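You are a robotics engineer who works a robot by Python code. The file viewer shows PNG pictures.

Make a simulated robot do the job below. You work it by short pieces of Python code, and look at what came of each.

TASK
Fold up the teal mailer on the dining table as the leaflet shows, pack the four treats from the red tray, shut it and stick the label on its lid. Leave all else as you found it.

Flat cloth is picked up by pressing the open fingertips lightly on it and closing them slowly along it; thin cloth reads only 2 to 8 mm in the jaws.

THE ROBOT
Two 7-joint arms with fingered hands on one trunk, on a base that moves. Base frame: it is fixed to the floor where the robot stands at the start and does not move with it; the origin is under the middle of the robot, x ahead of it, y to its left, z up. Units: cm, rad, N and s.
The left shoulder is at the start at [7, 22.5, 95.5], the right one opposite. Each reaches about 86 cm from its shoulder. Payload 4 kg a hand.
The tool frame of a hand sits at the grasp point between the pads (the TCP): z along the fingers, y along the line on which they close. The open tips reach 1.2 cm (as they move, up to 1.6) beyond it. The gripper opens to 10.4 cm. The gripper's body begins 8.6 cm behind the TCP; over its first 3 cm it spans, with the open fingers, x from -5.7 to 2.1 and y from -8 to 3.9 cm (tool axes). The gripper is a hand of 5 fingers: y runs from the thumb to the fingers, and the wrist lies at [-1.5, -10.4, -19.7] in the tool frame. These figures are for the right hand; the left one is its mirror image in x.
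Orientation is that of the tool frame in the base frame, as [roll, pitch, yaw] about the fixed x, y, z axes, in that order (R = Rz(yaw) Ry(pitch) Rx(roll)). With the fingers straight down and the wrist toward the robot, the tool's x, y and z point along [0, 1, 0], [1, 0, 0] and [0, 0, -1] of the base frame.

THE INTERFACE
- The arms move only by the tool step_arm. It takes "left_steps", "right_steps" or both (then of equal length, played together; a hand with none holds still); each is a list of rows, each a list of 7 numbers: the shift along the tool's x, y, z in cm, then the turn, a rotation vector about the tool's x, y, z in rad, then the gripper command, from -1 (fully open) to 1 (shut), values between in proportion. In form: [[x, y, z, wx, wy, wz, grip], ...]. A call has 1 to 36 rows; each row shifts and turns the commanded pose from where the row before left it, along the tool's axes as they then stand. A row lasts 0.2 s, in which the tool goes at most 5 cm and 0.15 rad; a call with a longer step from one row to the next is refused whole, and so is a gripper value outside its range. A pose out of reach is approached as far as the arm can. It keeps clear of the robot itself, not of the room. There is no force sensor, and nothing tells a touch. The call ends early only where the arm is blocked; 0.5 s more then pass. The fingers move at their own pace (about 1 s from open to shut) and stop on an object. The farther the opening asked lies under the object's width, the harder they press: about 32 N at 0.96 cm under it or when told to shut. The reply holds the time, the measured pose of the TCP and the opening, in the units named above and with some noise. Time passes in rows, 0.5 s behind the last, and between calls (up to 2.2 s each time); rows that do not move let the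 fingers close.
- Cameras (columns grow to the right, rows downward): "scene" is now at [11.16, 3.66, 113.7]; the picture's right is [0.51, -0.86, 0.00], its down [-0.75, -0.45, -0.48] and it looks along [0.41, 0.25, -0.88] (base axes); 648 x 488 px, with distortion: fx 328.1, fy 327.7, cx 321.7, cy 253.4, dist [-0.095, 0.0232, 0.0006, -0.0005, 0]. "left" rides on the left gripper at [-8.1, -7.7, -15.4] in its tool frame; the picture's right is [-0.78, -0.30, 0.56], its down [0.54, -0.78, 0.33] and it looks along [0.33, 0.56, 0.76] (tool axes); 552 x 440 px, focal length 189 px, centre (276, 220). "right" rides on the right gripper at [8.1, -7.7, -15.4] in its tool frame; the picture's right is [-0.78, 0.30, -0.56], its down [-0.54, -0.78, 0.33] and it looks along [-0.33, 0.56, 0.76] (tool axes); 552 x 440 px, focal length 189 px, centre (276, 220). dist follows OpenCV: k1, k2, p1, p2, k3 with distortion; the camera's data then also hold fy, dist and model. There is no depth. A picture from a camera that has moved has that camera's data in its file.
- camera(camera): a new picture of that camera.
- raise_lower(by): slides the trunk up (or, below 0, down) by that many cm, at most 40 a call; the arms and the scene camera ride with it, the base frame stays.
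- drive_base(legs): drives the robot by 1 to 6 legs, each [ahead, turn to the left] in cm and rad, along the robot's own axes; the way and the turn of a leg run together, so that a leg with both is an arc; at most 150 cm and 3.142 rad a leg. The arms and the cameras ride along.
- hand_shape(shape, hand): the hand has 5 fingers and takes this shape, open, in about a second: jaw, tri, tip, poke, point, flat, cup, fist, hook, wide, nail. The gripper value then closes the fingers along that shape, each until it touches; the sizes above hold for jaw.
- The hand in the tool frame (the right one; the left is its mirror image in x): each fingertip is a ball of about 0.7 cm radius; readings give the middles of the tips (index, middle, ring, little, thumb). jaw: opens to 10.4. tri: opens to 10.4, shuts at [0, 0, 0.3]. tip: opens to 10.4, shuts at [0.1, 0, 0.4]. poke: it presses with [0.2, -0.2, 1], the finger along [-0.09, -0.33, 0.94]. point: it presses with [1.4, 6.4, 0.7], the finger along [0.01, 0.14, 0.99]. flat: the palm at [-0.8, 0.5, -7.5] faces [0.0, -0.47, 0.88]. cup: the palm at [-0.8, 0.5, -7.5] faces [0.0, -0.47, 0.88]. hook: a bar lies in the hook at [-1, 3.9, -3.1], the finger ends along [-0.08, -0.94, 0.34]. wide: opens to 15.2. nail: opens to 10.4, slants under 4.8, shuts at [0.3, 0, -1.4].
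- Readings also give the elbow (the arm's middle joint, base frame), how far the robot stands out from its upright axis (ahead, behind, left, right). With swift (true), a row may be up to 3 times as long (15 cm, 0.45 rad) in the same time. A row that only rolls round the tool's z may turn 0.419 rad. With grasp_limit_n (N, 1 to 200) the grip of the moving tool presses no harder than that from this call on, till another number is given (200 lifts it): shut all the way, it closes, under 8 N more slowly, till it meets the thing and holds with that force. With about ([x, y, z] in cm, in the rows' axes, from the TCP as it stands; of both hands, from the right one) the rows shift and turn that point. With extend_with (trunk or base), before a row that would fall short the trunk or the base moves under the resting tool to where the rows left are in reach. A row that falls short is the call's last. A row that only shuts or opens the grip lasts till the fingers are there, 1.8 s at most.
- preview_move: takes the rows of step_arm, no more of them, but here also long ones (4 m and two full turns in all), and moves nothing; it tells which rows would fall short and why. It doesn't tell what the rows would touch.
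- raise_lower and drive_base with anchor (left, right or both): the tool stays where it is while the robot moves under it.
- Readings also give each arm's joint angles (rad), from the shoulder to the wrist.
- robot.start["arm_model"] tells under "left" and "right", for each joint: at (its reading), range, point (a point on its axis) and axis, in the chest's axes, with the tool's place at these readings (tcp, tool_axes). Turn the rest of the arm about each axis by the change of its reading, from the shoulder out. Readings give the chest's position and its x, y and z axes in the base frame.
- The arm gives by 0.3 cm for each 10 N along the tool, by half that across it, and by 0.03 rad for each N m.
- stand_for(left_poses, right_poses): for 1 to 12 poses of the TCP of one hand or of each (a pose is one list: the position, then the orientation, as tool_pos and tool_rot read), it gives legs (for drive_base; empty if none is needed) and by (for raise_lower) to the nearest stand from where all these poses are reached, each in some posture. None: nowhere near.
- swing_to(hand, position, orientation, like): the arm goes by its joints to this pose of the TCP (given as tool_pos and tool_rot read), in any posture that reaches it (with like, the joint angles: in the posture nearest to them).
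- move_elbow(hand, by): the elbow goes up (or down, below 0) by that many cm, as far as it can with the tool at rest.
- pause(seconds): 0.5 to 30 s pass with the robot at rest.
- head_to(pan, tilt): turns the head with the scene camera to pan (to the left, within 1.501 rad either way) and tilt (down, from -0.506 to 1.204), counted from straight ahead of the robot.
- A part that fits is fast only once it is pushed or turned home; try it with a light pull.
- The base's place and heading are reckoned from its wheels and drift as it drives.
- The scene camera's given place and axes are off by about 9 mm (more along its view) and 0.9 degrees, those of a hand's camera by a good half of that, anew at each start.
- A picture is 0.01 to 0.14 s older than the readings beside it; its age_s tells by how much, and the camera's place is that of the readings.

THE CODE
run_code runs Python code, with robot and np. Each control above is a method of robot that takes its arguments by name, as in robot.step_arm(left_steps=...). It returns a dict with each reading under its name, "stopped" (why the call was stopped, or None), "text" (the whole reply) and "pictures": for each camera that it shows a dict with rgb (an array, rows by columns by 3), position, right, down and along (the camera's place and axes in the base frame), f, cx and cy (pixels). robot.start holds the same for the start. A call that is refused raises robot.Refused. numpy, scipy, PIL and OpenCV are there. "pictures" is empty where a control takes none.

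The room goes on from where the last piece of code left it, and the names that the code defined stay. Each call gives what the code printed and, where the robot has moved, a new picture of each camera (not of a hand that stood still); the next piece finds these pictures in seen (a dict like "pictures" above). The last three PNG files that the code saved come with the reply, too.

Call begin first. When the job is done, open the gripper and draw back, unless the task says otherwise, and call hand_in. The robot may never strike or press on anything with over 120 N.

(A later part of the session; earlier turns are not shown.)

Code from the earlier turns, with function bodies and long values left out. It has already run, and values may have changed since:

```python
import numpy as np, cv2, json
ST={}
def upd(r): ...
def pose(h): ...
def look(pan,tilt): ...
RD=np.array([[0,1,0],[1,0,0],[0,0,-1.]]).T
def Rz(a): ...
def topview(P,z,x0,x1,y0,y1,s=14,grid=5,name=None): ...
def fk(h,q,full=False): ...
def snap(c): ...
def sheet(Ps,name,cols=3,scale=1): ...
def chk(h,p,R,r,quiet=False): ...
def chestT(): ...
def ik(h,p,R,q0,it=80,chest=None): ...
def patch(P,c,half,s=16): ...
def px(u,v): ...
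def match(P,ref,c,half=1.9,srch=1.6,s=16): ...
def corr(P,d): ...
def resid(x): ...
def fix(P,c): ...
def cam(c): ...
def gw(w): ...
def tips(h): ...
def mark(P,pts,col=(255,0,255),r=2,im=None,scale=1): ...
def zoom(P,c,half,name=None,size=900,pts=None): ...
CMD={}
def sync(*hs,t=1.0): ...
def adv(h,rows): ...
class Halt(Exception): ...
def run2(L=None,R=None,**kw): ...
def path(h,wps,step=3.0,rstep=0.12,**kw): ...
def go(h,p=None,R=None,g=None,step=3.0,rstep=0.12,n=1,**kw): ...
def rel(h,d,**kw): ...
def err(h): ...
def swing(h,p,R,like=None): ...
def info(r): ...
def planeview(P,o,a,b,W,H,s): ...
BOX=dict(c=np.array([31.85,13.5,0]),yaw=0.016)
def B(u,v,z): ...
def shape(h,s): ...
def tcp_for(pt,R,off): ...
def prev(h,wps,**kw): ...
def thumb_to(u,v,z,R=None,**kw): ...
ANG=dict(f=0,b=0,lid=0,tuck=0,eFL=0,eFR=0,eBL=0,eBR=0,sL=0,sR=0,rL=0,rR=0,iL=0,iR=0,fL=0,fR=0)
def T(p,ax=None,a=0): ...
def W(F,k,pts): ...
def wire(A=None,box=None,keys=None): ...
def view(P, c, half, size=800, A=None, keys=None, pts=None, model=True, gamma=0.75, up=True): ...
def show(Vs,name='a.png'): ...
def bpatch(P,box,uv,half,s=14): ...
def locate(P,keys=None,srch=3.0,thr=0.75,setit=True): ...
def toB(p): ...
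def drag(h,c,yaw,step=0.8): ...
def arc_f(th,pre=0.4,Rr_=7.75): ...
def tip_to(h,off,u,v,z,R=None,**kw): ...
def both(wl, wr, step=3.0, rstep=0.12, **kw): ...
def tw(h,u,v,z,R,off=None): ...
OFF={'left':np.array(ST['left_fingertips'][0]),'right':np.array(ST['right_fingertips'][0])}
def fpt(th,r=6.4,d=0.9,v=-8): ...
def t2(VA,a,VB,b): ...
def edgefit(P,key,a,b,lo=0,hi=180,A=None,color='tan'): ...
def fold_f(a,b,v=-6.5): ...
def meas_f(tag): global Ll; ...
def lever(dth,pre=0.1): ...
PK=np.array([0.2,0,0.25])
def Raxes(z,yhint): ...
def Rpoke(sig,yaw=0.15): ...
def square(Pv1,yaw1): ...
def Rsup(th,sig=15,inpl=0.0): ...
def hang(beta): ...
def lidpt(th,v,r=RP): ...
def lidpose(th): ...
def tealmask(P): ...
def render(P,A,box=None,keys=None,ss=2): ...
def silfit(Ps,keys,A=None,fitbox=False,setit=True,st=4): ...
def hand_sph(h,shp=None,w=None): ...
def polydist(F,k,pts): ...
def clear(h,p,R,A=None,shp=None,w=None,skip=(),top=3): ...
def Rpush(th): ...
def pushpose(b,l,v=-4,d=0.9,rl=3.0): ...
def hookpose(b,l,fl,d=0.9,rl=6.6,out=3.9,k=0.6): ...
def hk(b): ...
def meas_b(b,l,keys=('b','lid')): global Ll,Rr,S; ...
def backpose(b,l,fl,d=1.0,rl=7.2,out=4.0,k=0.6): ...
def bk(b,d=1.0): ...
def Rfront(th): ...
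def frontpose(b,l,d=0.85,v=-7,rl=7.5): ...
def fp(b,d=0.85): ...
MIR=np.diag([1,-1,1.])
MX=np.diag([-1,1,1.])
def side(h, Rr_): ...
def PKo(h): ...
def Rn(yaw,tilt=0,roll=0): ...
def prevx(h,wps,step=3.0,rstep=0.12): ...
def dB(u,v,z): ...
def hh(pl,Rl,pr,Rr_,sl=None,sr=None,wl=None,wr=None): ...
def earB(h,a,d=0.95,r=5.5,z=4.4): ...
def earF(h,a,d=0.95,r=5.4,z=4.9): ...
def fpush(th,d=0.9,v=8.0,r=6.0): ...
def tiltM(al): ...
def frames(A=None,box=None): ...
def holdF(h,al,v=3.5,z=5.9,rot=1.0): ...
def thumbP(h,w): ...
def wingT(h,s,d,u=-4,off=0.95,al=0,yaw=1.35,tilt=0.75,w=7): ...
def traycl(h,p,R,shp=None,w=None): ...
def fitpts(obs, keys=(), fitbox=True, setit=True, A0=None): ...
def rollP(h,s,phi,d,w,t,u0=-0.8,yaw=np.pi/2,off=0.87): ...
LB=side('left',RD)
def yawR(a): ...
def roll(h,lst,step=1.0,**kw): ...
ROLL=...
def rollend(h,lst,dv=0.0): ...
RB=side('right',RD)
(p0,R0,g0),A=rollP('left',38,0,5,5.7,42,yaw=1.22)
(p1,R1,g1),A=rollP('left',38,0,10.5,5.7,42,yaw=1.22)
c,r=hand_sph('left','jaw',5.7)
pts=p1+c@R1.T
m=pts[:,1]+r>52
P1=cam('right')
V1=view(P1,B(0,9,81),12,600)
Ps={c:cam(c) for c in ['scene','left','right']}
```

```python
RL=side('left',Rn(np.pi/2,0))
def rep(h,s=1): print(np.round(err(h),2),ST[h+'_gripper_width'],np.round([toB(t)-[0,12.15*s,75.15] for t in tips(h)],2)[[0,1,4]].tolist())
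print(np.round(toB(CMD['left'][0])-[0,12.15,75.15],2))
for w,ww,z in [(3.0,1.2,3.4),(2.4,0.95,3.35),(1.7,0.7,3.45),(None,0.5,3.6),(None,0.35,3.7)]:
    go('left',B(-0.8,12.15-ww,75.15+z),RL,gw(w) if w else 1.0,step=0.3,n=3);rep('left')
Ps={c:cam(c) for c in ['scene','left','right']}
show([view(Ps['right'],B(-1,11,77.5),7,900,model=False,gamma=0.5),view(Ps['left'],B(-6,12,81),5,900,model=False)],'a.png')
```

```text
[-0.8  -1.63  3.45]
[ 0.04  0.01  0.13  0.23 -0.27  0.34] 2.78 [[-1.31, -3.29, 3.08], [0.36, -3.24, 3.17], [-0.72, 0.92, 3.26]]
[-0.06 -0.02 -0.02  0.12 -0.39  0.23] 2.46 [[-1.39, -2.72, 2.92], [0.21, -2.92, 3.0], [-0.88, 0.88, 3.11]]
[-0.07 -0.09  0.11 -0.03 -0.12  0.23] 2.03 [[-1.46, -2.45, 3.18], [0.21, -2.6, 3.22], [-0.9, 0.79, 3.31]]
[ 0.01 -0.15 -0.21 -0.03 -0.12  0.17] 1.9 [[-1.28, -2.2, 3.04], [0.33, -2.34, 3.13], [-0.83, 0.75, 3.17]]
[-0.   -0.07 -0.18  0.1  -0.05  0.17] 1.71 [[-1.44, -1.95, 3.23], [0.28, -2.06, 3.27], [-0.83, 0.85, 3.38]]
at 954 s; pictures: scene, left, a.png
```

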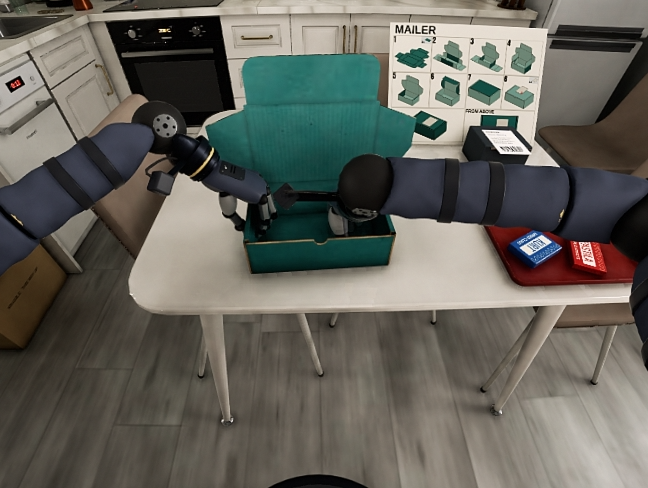

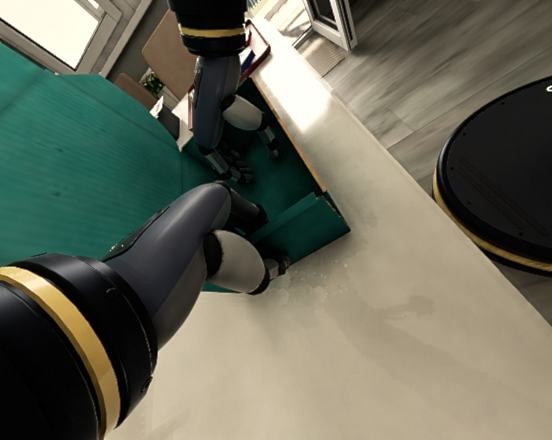

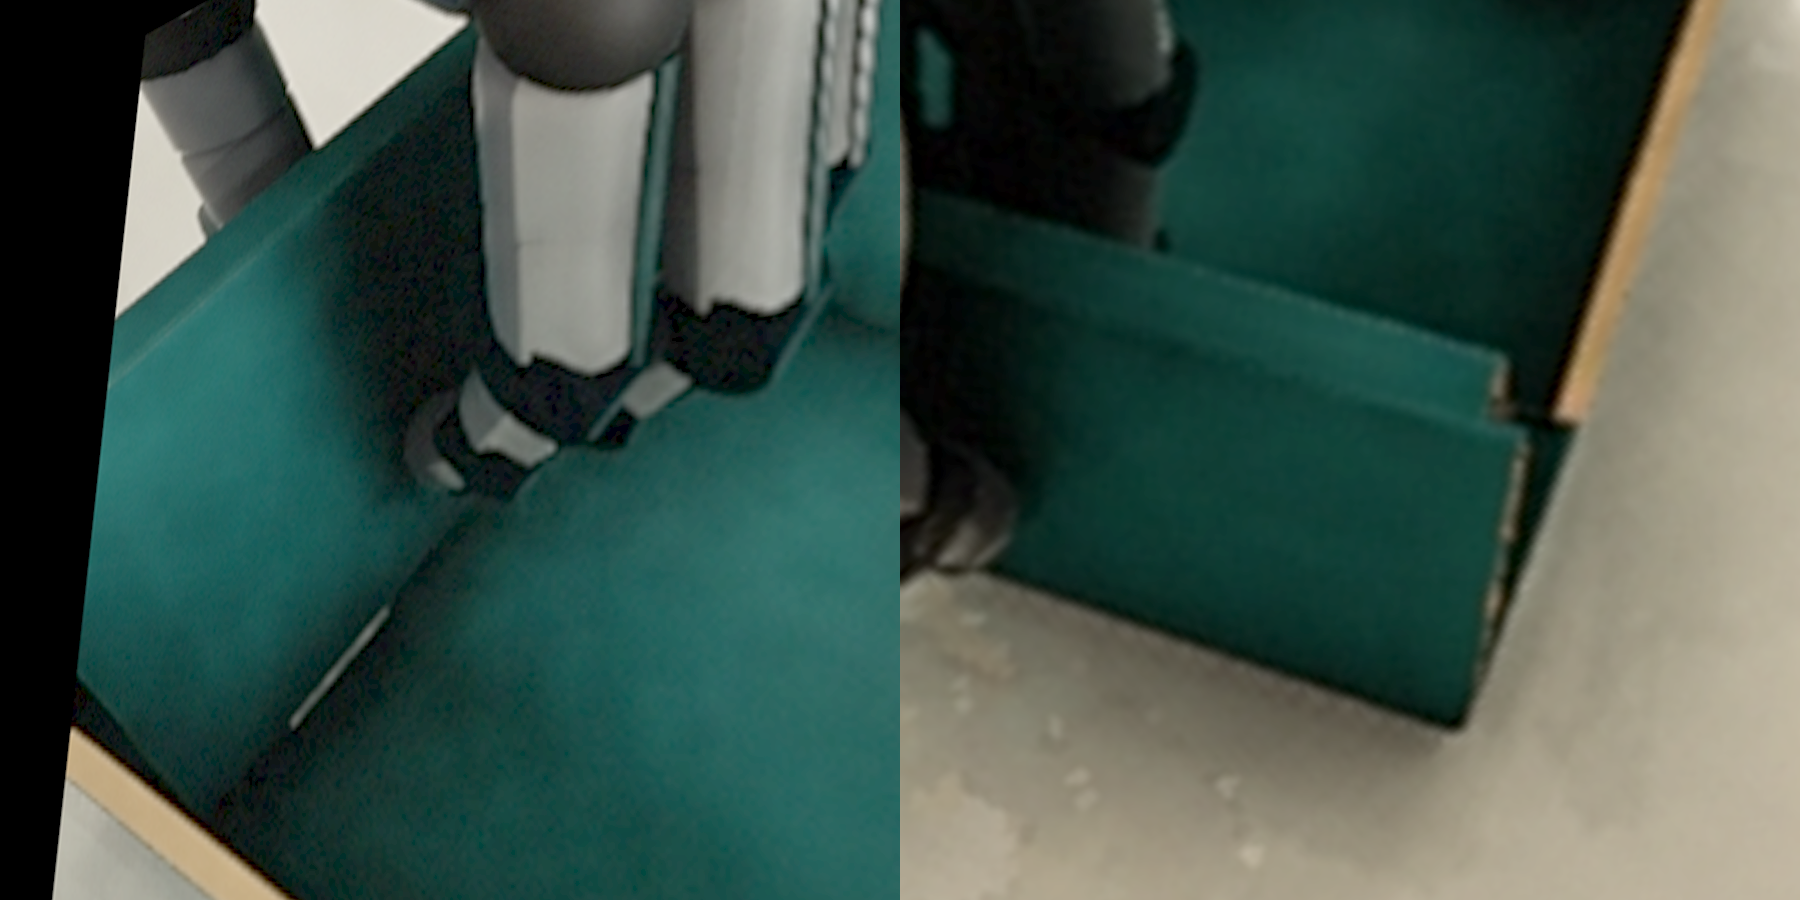

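```python
for t,ww,z in [(3,0.35,3.8),(6,0.35,3.85),(6,0.35,3.85)]:
    go('left',B(-0.8,12.15-ww,75.15+z),side('left',Rn(np.pi/2,-np.radians(t))),1.0,step=0.3,n=3,grasp_limit_n=30);rep('left')
    if ST['left_gripper_width']<1.05: break
Ps={c:cam(c) for c in ['scene','left','right']}
show([view(Ps['right'],B(-1,11,77.5),7,900,model=False,gamma=0.5),view(Ps['left'],B(-6,12,81),5,900,model=False)],'a.png')
```

```text
[-0.26  0.15 -0.23  0.03  0.23 -0.23] 0.58 [[-1.2, -1.02, 3.29], [0.05, -1.09, 3.34], [-0.91, 0.84, 3.33]]
at 955 s; pictures: scene, left, a.png
```

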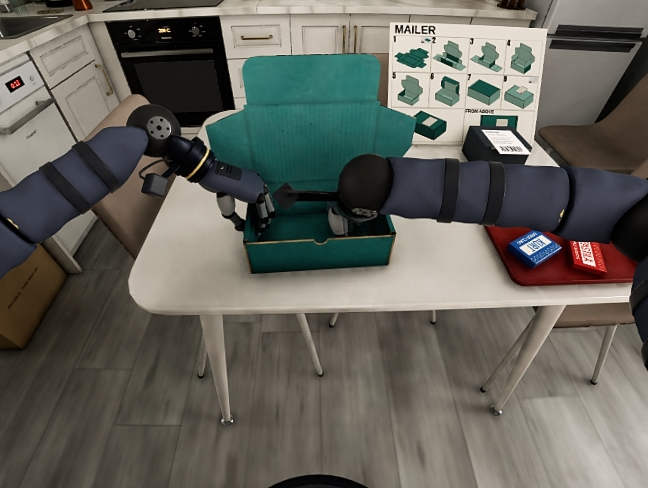

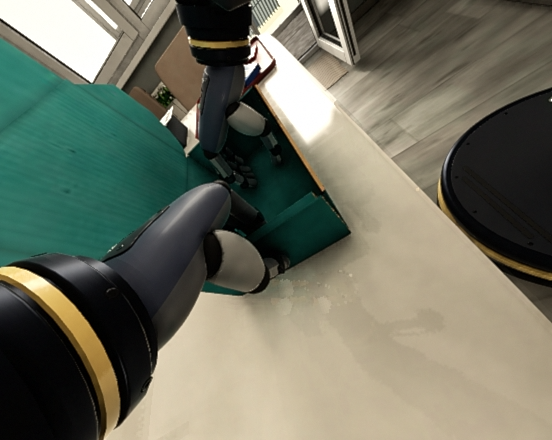

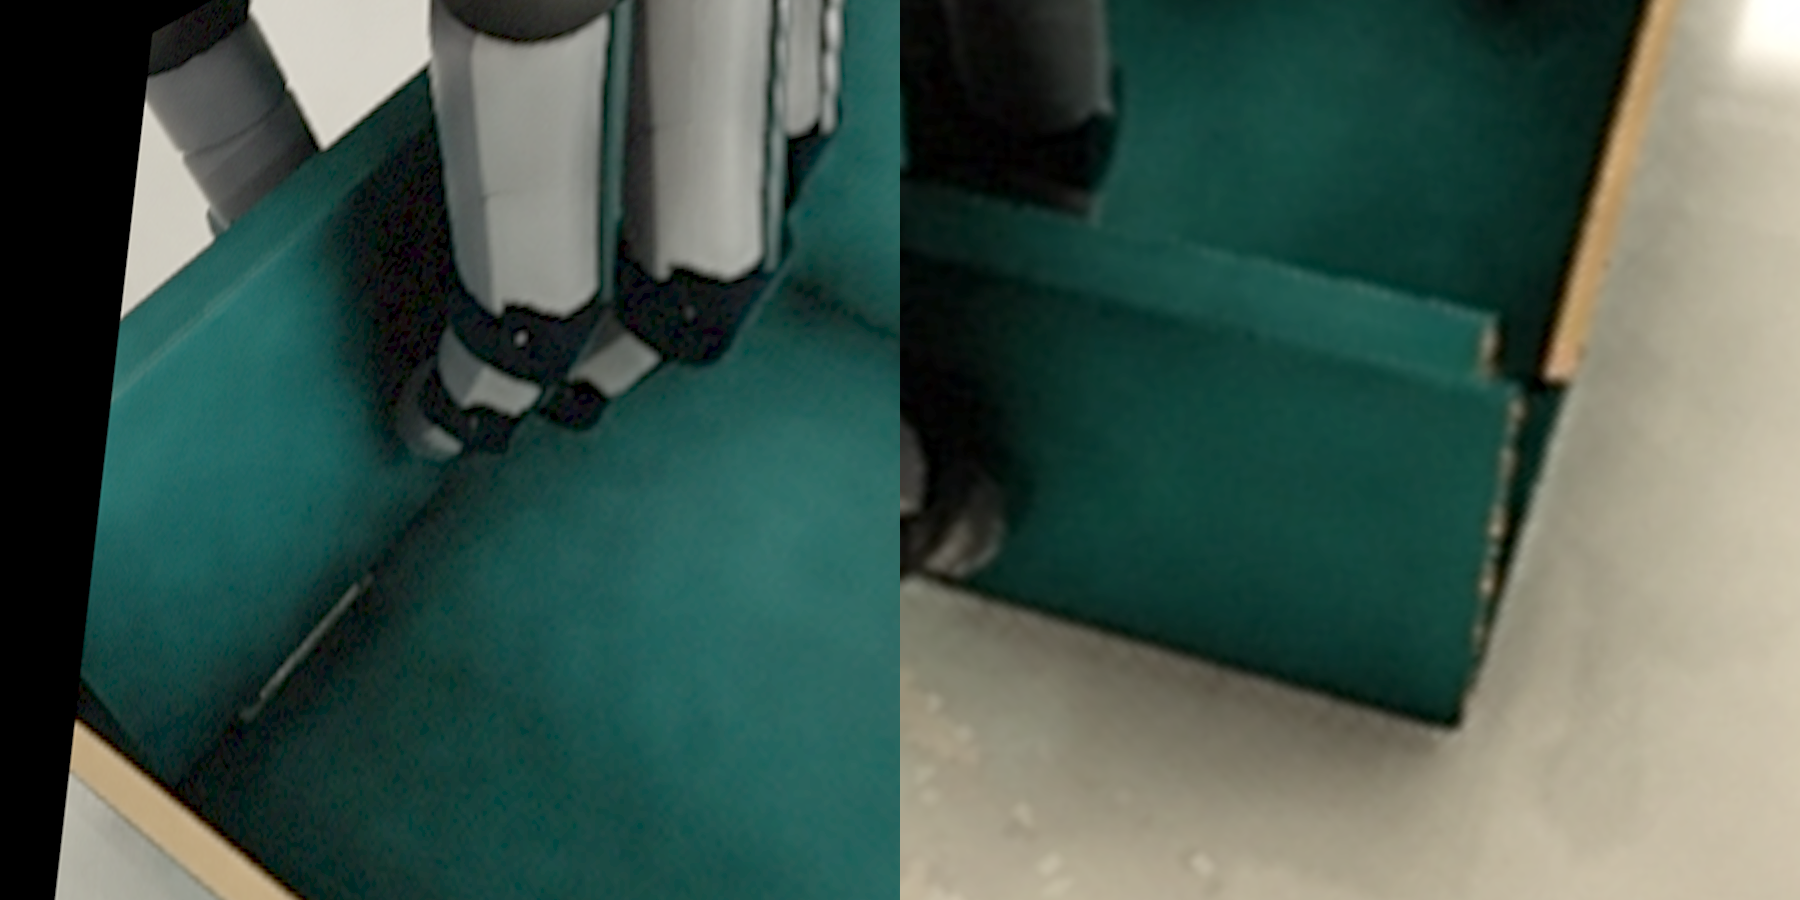

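```python
for t,ww,z in [(0,0.3,3.5),(0,0.3,3.2),(0,0.3,2.95),(0,0.3,3.3)]:
    go('left',B(-0.8,12.15-ww,75.15+z),side('left',Rn(np.pi/2,-np.radians(t))),1.0,step=0.3,n=2);rep('left')
go('left',None,None,gw(1.6),n=2);go('left',None,None,gw(3.0),n=3)
P1=cam('right')
go('left',CMD['left'][0]+dB(0,0,9),None,step=2)
go('left',B(-1,19,90),side('left',Rn(1.3,-0.2)))
Ps={c:cam(c) for c in ['scene','left','right']}
show([view(Ps['right'],B(0,11,78.5),8,900,model=False,gamma=0.5),view(Ps['scene'],B(0,11,79),8,900,model=False,gamma=0.6)],'a.png')
```

```text
[-0.03  0.11  0.01  0.05 -0.23 -0.06] 0.57 [[-1.33, -1.02, 3.25], [0.29, -1.08, 3.24], [-0.78, 0.87, 3.25]]
[-0.01  0.07  0.27  0.05 -0.23 -0.06] 0.57 [[-1.32, -1.06, 3.21], [0.3, -1.12, 3.2], [-0.76, 0.83, 3.21]]
[-0.11  0.03  0.49  0.06 -0.34 -0.06] 0.58 [[-1.42, -1.09, 3.18], [0.2, -1.15, 3.18], [-0.87, 0.8, 3.18]]
[-0.11  0.04  0.16  0.11 -0.22 -0.06] 0.58 [[-1.42, -1.08, 3.2], [0.2, -1.14, 3.19], [-0.87, 0.81, 3.2]]
at 963 s; pictures: scene, left, a.png
```

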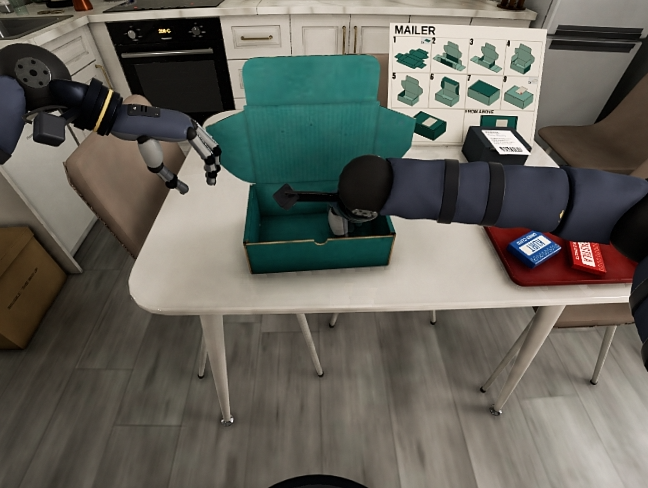

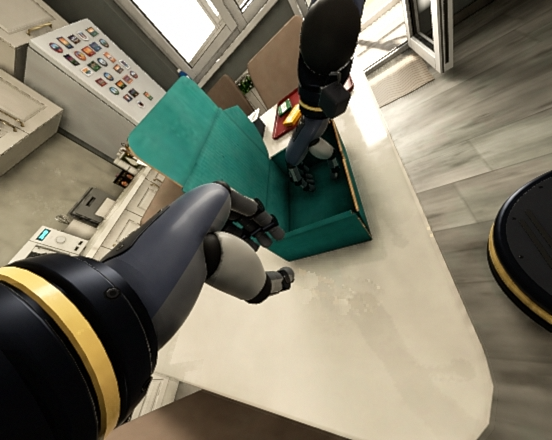

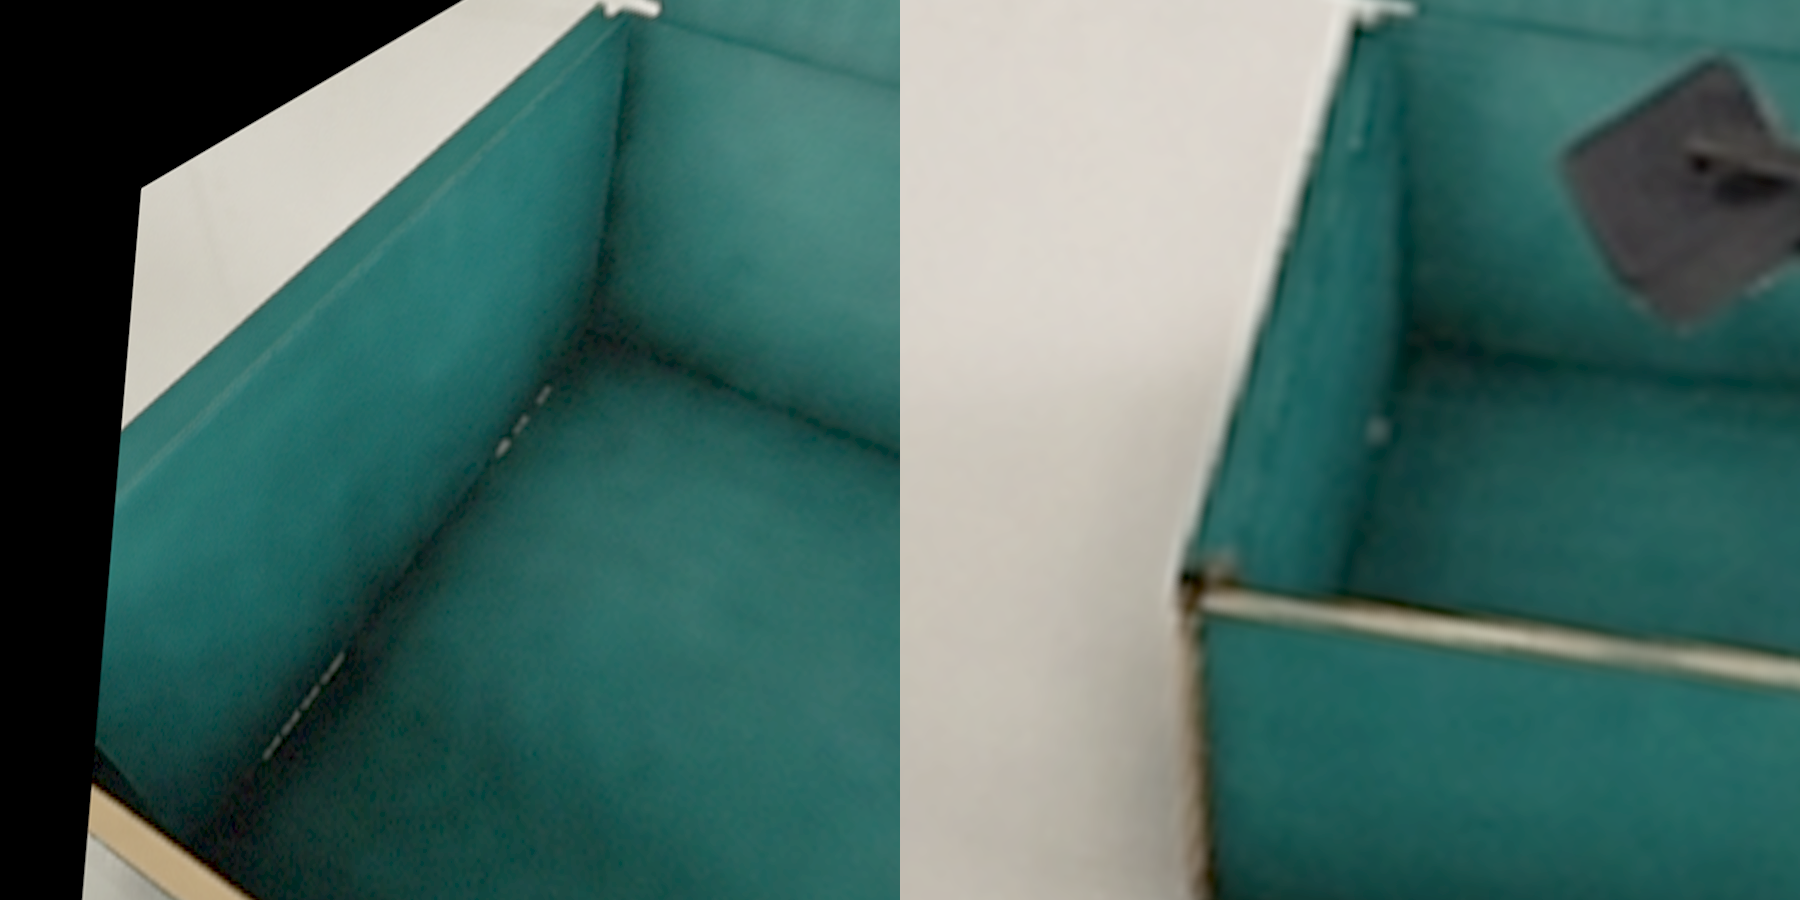

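```python
ANG.update(sL=90,rL=90,iL=90,sR=90,rR=90,iR=90,eFL=90,eFR=90,eBL=90,eBR=90)
silfit([Ps['scene']],['b','lid','tuck'],fitbox=True,st=2)
print(PK,OFF)
def flapP(h,a,d=0.9,hh_=6.0,r=5.3,lid=None,yaw=None,tilt=0.75):
    n='R' if h=='right' else 'L';s=-1 if h=='right' else 1
    A={'f'+n:a};
    if lid is not None: A['lid']=lid
    pt=W(frames(A),'f'+n,[(hh_,r*s,-d)])[0]
    yw=np.interp(a,[0,45,90],[1.42,1.3,1.2]) if yaw is None else yaw
    R=side(h,Rn(yw,-tilt))
    return tcp_for(pt,R,PKo(h)),R
for h,o in [('left','right'),('right','left')]:
  q=ST[h+'_joint angles']
  for a,d in [(0,2.2),(0,.9),(30,.9),(60,.9),(92,.9)]:
    p,R=flapP(h,a,d);q,e=ik(h,p,R,q)
    print(h,a,np.round(toB(p),1),np.round(q,2),round(e,3),clear(h,p,R,{'fL':a,'fR':a},'poke',top=2,skip=(0,)))
show([view(Ps['scene'],B(0,0,86),24,900),view(Ps['left'],B(4,8,86),16,900)],'a.png')
```

```text
{'b': 89.1, 'lid': -0.0, 'tuck': 1.9} [28.03 13.58] 0.068 cost 684
[0.2  0.   0.25] {'left': array([-0.1 ,  3.15, -1.38]), 'right': array([ 0.15,  3.08, -1.43])}
left 0 [10.3 16.5 89.1] [ 1.24  0.64 -0.87  0.92  2.36 -1.26 -1.28] 0.0 [(0.6, 'fL', 2), (5.3, 'lid', 1)]
left 0 [ 9.  16.5 89.2] [ 1.21  0.68 -0.86  1.02  2.37 -1.22 -1.25] 0.0 [(-0.7, 'fL', 2), (5.0, 'lid', 1)]
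left 30 [ 6.2 16.3 89.2] [ 1.12  0.81 -0.85  1.3   2.35 -1.02 -1.14] 0.0 [(-0.2, 'fL', 2), (4.7, 'lid', 8)]
left 60 [ 3.9 14.7 89.2] [ 1.07  0.9  -0.87  1.51  2.3  -0.83 -1.03] 0.0 [(0.3, 'fL', 1), (4.1, 'lid', 8)]
left 92 [ 2.7 12.  89.3] [ 1.08  0.92 -0.94  1.65  2.2  -0.66 -0.89] 0.0 [(0.5, 'fL', 1), (2.7, 'lid', 9)]
right 0 [ 10.3 -16.5  89.1] [ 1.45  0.37 -1.04  0.37  2.48 -1.56 -1.51] 0.037 [(0.6, 'fR', 2), (5.3, 'lid', 1)]
right 0 [  9.  -16.5  89.2] [ 1.44  0.38 -1.04  0.38  2.48 -1.57 -1.51] 0.0 [(-0.7, 'fR', 2), (5.0, 'lid', 1)]
right 30 [  6.2 -16.3  89.2] [ 1.3   0.62 -1.02  0.91  2.49 -1.27 -1.34] 0.0 [(-0.2, 'fR', 2), (4.7, 'lid', 8)]
right 60 [  3.9 -14.7  89.2] [ 1.23  0.74 -1.02  1.2   2.47 -1.06 -1.24] 0.0 [(0.3, 'fR', 1), (4.1, 'lid', 8)]
right 92 [  2.7 -12.   89.3] [ 1.21  0.8  -1.05  1.39  2.42 -0.87 -1.14] 0.0 [(0.5, 'fR', 1), (2.7, 'lid', 9)]
at 963 s; pictures: a.png
```

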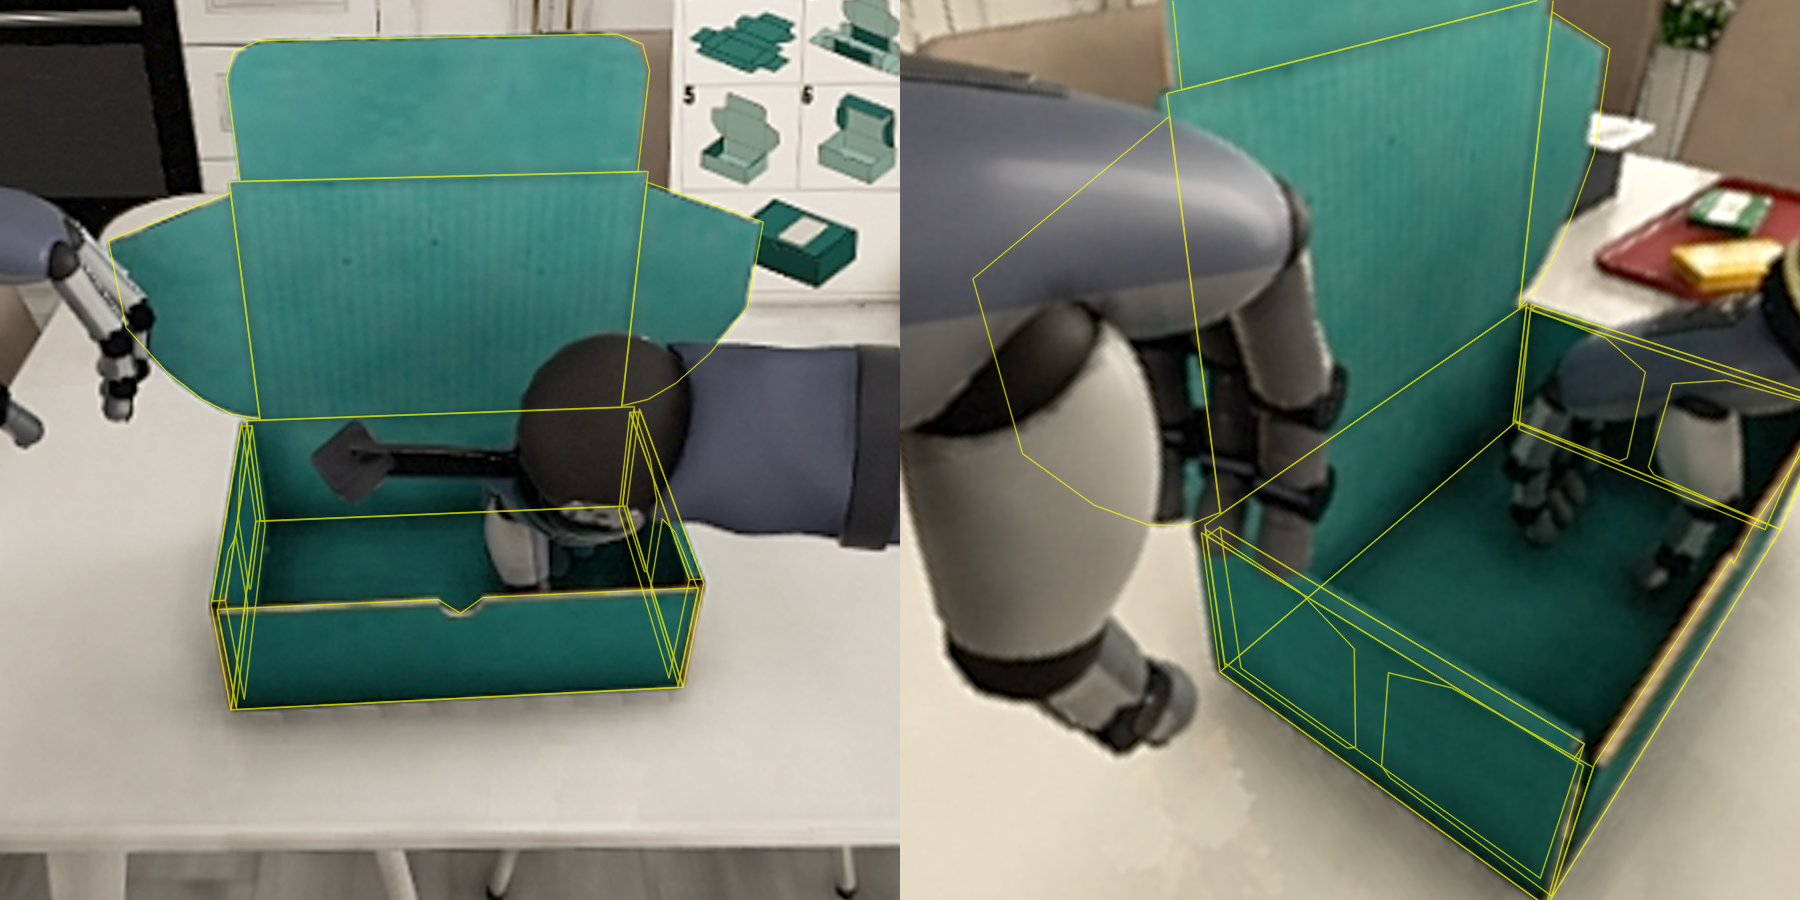

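```python
def pressridge(h,u0=-0.6,zs=(84.5,84.2,83.95,83.7)):
    s=1 if h=='left' else -1;R=side(h,Rn(np.pi/2,-0.15));off=np.array([0,1.0+0.7,0.38])
    go(h,tcp_for(B(u0,11.65*s,87),R,off),R,gw(2.0));go(h,None,None,gw(2.0))
    for z in zs:
        go(h,tcp_for(B(u0,11.65*s,z-0.38),R,off),R,step=0.8);print(z,np.round(err(h),2),np.round(toB(tips(h)[0]),2),np.round(toB(tips(h)[1]),2))
    go(h,tcp_for(B(u0,11.65*s,87),R,off),R,step=1.5)
pressridge('left')
def PTo(h): return np.array([1.35 if h=='right' else -1.35,6.2,0])
def flapP(h,a,d=0.9,hh_=5.8,r=5.2,lid=None,yaw=None,tilt=0.95):
    n='R' if h=='right' else 'L';s=-1 if h=='right' else 1
    A={'f'+n:a};
    if lid is not None: A['lid']=lid
    pt=W(frames(A),'f'+n,[(hh_,r*s,-d)])[0]
    yw=np.interp(a,[0,45,90],[1.5,1.35,1.3]) if yaw is None else yaw
    R=side(h,Rn(yw,-tilt))
    return tcp_for(pt,R,PTo(h)),R
h='left';q=ST[h+'_joint angles']
for a,d in [(0,2.2),(0,.9),(30,.9),(60,.9),(92,.9)]:
    p,R=flapP(h,a,d);q,e=ik(h,p,R,q);c,r=hand_sph(h,'point');pts=p+c@R.T
    print(h,a,np.round(toB(p),1),np.round(q,2),round(e,3),clear(h,p,R,{'fL':a},'point',top=3,skip=(0,)),np.round(pts[-3],1),np.round(pts[-4],1))
```

```text
84.5 [ 0.2   0.02 -0.15  0.09 -0.11  0.15] [-1.05 11.66 84.  ] [ 0.76 11.52 83.93]
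84.2 [ 0.16 -0.02  0.16 -0.02 -0.23  0.15] [-1.09 11.62 84.02] [ 0.69 11.61 83.99]
83.95 [ 0.16 -0.03  0.37 -0.19 -0.3   0.15] [-1.09 11.61 83.98] [ 0.69 11.6  83.95]
83.7 [ 0.11 -0.17  0.53 -0.33 -0.65 -0.02] [-1.16 11.47 83.89] [ 0.58 11.53 83.99]
left 0 [11.2 19.9 83.7] [ 1.25  0.46 -0.81  0.36  2.5  -1.61 -1.64] 0.0 [(1.2, 'fL', 1), (6.3, 'lid', 1), (6.9, 'table', 26)] [36.3 56.3 86.7] [36.9 51.5 86.8]
left 0 [ 9.9 19.9 83.7] [ 1.16  0.55 -0.79  0.58  2.52 -1.52 -1.58] 0.0 [(-0.1, 'fL', 1), (6.0, 'lid', 1), (6.9, 'table', 26)] [35.  56.2 86.7] [35.7 51.4 86.8]
left 30 [ 6.8 19.8 83.8] [ 0.95  0.74 -0.74  1.05  2.56 -1.22 -1.49] 0.0 [(0.6, 'fL', 1), (6.0, 'lid', 1), (7.0, 'table', 26)] [29.7 55.6 86.8] [30.9 50.9 86.9]
left 60 [ 4.3 18.3 83.8] [ 0.84  0.83 -0.71  1.31  2.57 -1.01 -1.45] 0.0 [(1.2, 'fL', 1), (5.8, 'lid', 1), (6.9, 'rL', 1)] [25.9 53.6 86.8] [27.3 49.  86.9]
left 92 [ 3.  15.6 83.8] [ 0.79  0.85 -0.72  1.45  2.55 -0.87 -1.42] 0.0 [(1.6, 'fL', 1), (4.8, 'rL', 5), (4.8, 'sL', 5)] [24.1 50.7 86.8] [25.7 46.1 86.9]
at 968 s; pictures: scene, left
```

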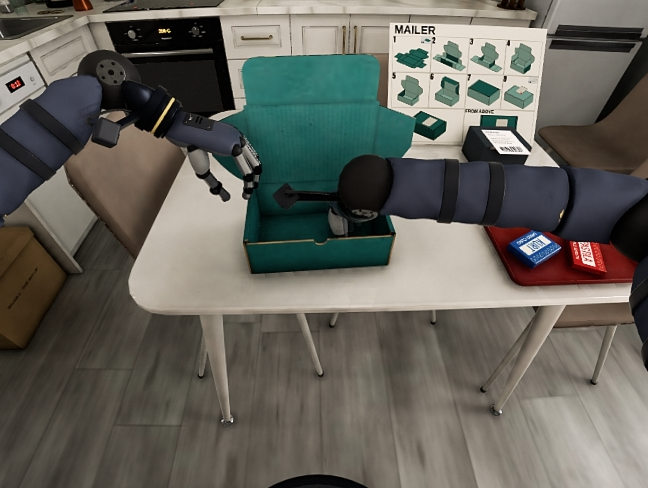

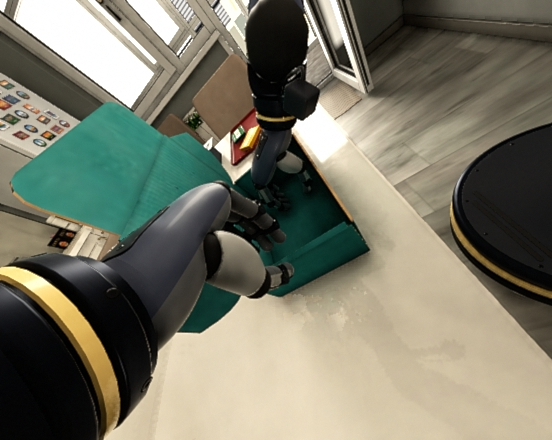

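```python
go('left',B(-4,22,92),side('left',Rn(1.2,-0.3)))
go('right',B(-1.9,-3.6,76.9),RB,step=0.7)
go('right',B(-1.7,-3.6,88),RB,step=3)
go('right',B(-2,-12,89),side('right',Rn(1.3,-0.15)))
pressridge('right',zs=(84.5,84.1,83.75))
shape('right','tri')
Rw=side('right',Rn(np.pi/2,0))
go('right',B(-1,-11.82,87),Rw,gw(3.5));go('right',None,None,gw(3.5))
go('right',B(-1,-11.82,81.2),Rw,step=1.5)
go('right',None,None,1.0,grasp_limit_n=20)
print(ST['right_gripper_width'],np.round(err('right'),2))
BOX0=dict(BOX);BOX.update(c=np.array([25.5,4.0,0]),yaw=0.0)
go('right',CMD['right'][0]+np.array([0,0,0.25]),None,1.0)
go('right',B(-1,-11.82,81.45),side('right',Rn(np.pi/2,0)),1.0,step=1.0,rstep=0.03)
go('right',B(-1,-11.82,81.2),None,1.0)
go('right',None,None,gw(3.5));go('right',None,None,gw(3.5))
go('right',B(-1,-12,90),None,step=2.5)
go('right',B(-6,-20,93),side('right',Rn(1.0,-0.2)))
S=cam('scene');show([view(S,B(0,0,86),28,900)],'a.png')
```

```text
84.5 [-0.11  0.17 -0.13  0.01  0.29  0.13] [ -1.3  -11.5   83.95] [  0.36 -11.54  83.94]
84.1 [0.06 0.25 0.22 0.14 0.07 0.07] [ -1.12 -11.43  83.9 ] [  0.54 -11.47  83.9 ]
83.75 [-0.02  0.21  0.51  0.34 -0.21  0.01] [ -1.2  -11.46  83.84] [  0.5  -11.48  84.  ]
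0.41 [-0.03  0.04 -0.15 -0.05  0.23  0.07]
at 994 s; pictures: scene, right, left, a.png
```

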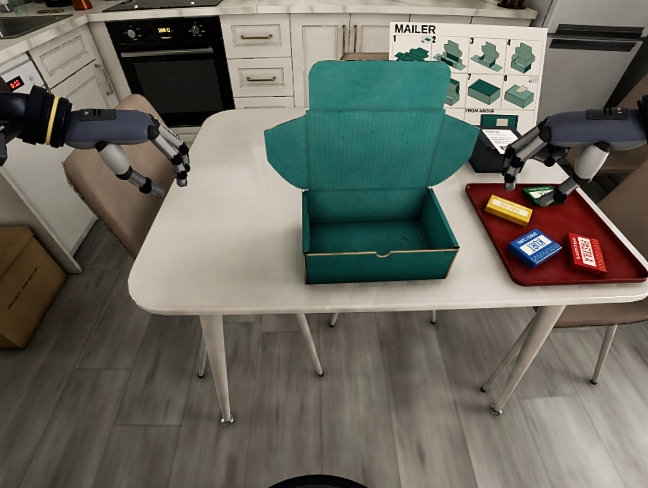

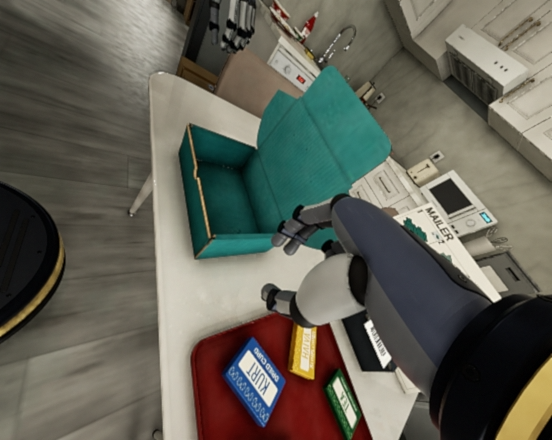

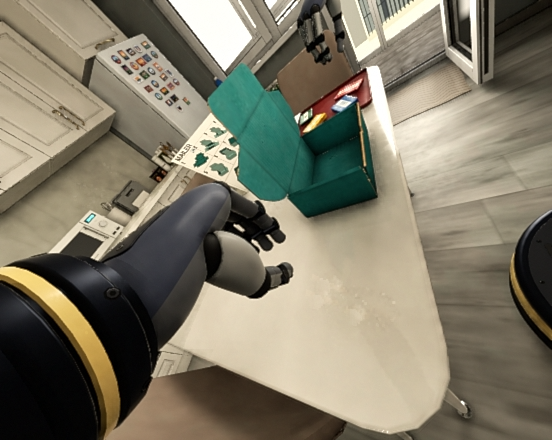

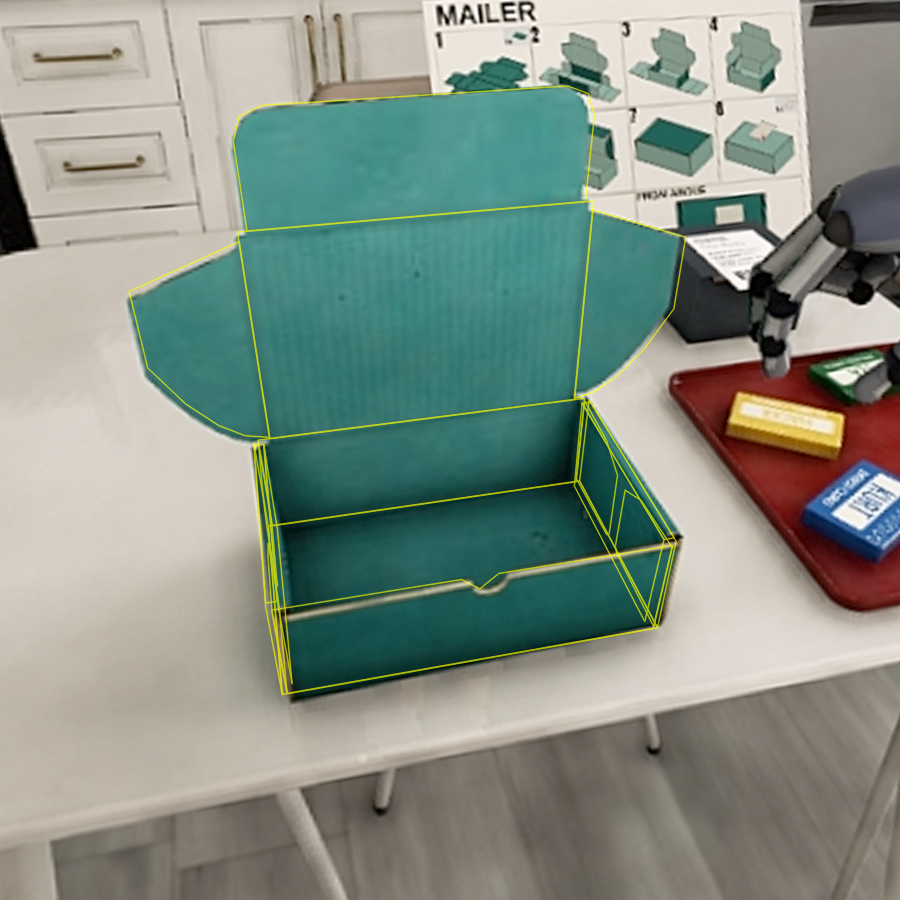

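```python
bx,by,bh=ST['robot x, y, heading']
both([(np.array([8,by+24,95]),Rz(bh)@MIR@Rn(0.8,-0.2)@MX)],[(np.array([8,by-24,95]),Rz(bh)@Rn(0.8,-0.2))])
print(ST['stands out'])
r=upd(robot.drive_base(legs=[[-17,0],[0,-0.5-bh],[21,0],[0,0.5],[1.0,0]]));sync('left','right')
print(r['stopped'],ST['robot x, y, heading'])
look(0,0.8)
S=cam('scene');silfit([S],['b','lid','tuck'],fitbox=True,st=3)
show([view(S,B(0,0,86),28,900)],'a.png')
```

```text
[44.0, 27.0, 62.3, 62.3]
None [-27.65, 4.11, 0.0]
{'b': 88.9, 'lid': -0.1, 'tuck': 2.0} [25.22  3.84] 0.038 cost 826
at 1005 s; pictures: scene, right, left, a.png
```

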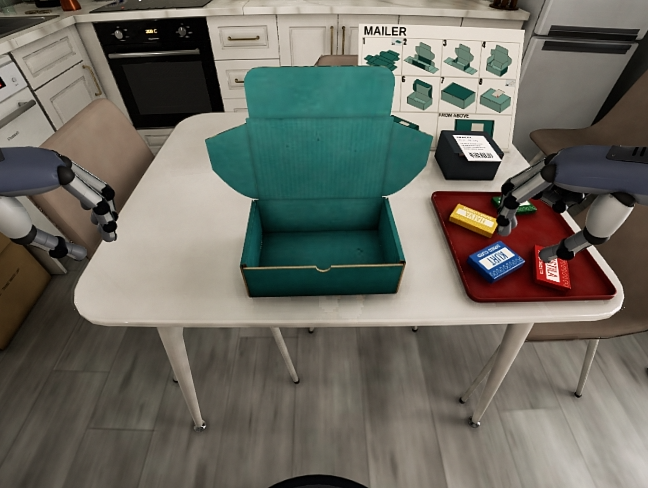

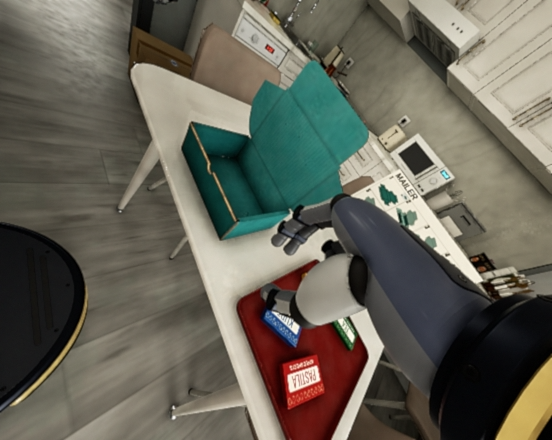

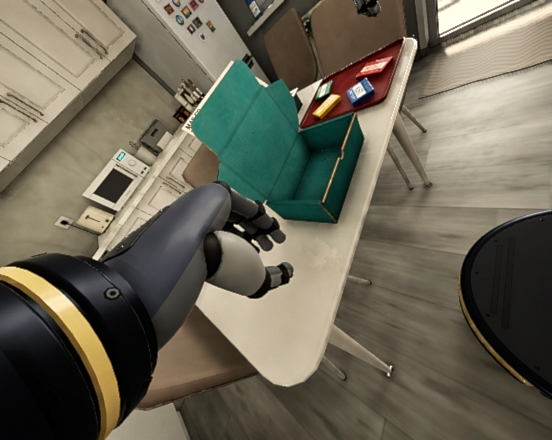

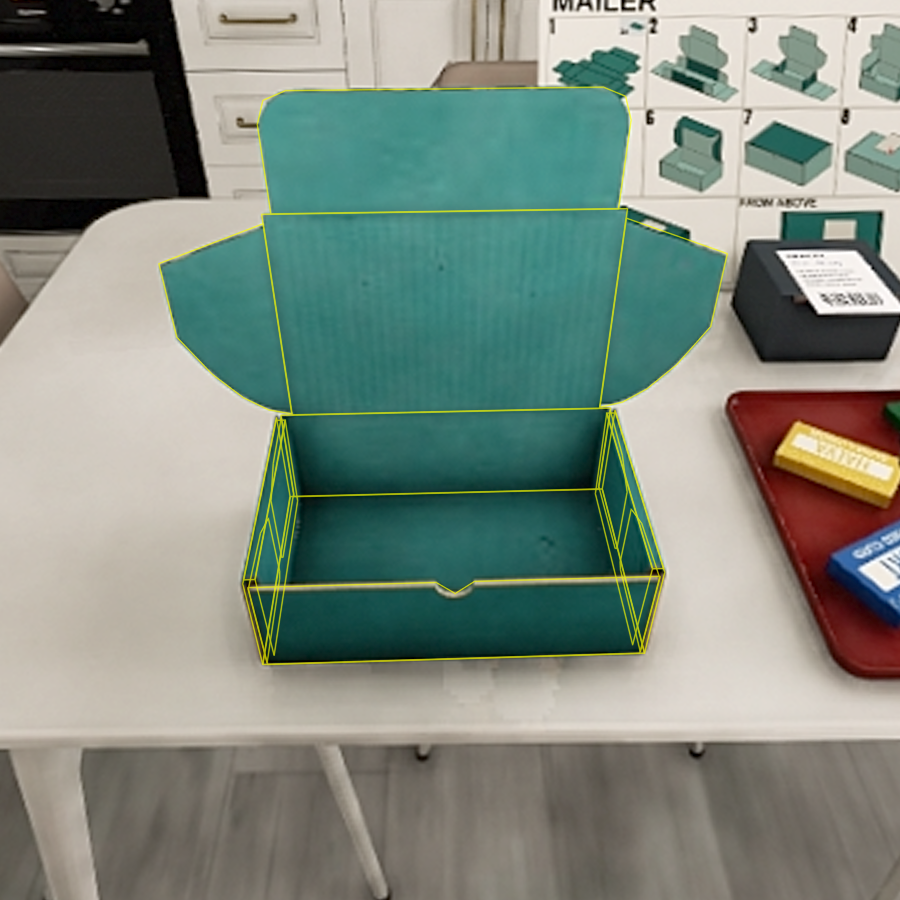

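```python
RB=side('right',RD);LB=side('left',RD)
shape('right','jaw');shape('left','point')
go('right',B(-6,-4,93),RB,gw(7))
go('right',B(-0.8,4.5,88),RB)
print(clear('right',B(-0.8,4.5,76.3),RB,None,'jaw',7,top=4))
go('right',B(-0.8,4.5,77.2),RB,step=2.5)
go('right',B(-0.8,4.5,75.45),RB,step=0.6)
print(np.round(toB(pose('right')[0]),2))
q=ST['left_joint angles']
for a,d,r in [(0,2.4,10),(0,2.4,5.2),(92,0.9,5.2)]:
    p,R=flapP('left',a,d,r=r,tilt=0.85);q,e=ik('left',p,R,q);c,rr=hand_sph('left','point');pts=p+c@R.T
    print(np.round(q,2),round(e,3),np.round(pts[-3],1),hh(p,R,*pose('right'),'point','jaw',None,7))
```

```text
[(-0.1, 'base', 4), (0.2, 'table', 4), (0.9, 'f', 18), (3.1, 'b', 6)]
[-0.76  4.48 76.34]
[ 1.26  0.74 -1.14  0.72  2.76 -1.52 -1.6 ] 0.0 [34.8 51.2 89.3] (16.9, 0, 20)
[ 1.24  0.73 -1.15  0.87  2.75 -1.37 -1.57] 0.0 [35.  46.4 89.3] (13.0, 0, 20)
[ 1.04  1.08 -1.11  1.66  2.78 -0.74 -1.48] 0.0 [22.4 41.1 89.4] (6.2, 0, 24)
at 1014 s; pictures: scene, right, left
```

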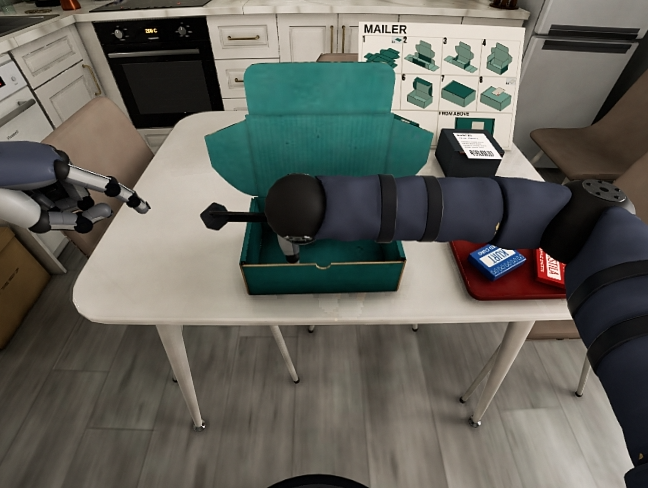

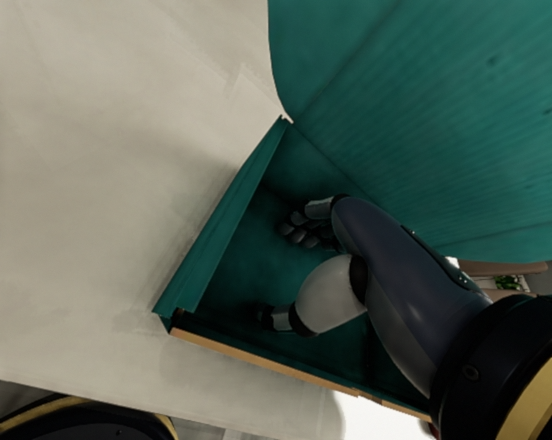

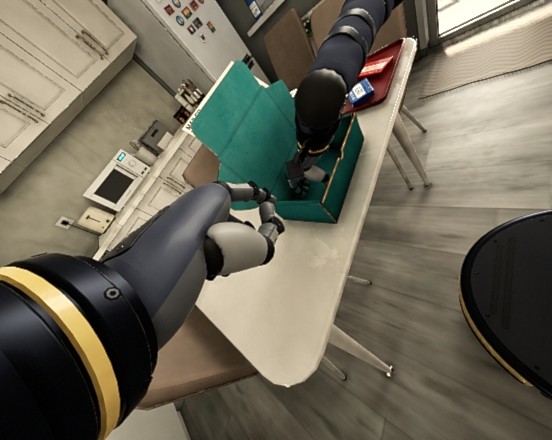

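```python
TF=0.76
go('left',*flapP('left',0,-4,r=9.5,tilt=TF,yaw=1.35))
go('left',*flapP('left',0,2.2,r=9.0,tilt=TF),step=2)
go('left',*flapP('left',0,2.0,tilt=TF),step=1.5)
print(ST['left_joint angles'])
path('left',[flapP('left',a,tilt=TF) for a in [0,10,20,30,40,50]],step=0.8,rstep=0.05)
ANG['fL']=45
Ps={c:cam(c) for c in ['scene','left','right']}
silfit([Ps['scene']],['lid','fL'],st=6,setit=False)
show([view(Ps['scene'],B(0,3,88),22,900),view(Ps['right'],B(5,12,87),11,900)],'a.png')
```

```text
[1.176, 0.719, -0.923, 0.932, 2.489, -1.391, -1.424]
{'lid': 9.6, 'fL': 39.6} [25.22  3.84] 0.038 cost 936
at 1021 s; pictures: scene, left, a.png
```

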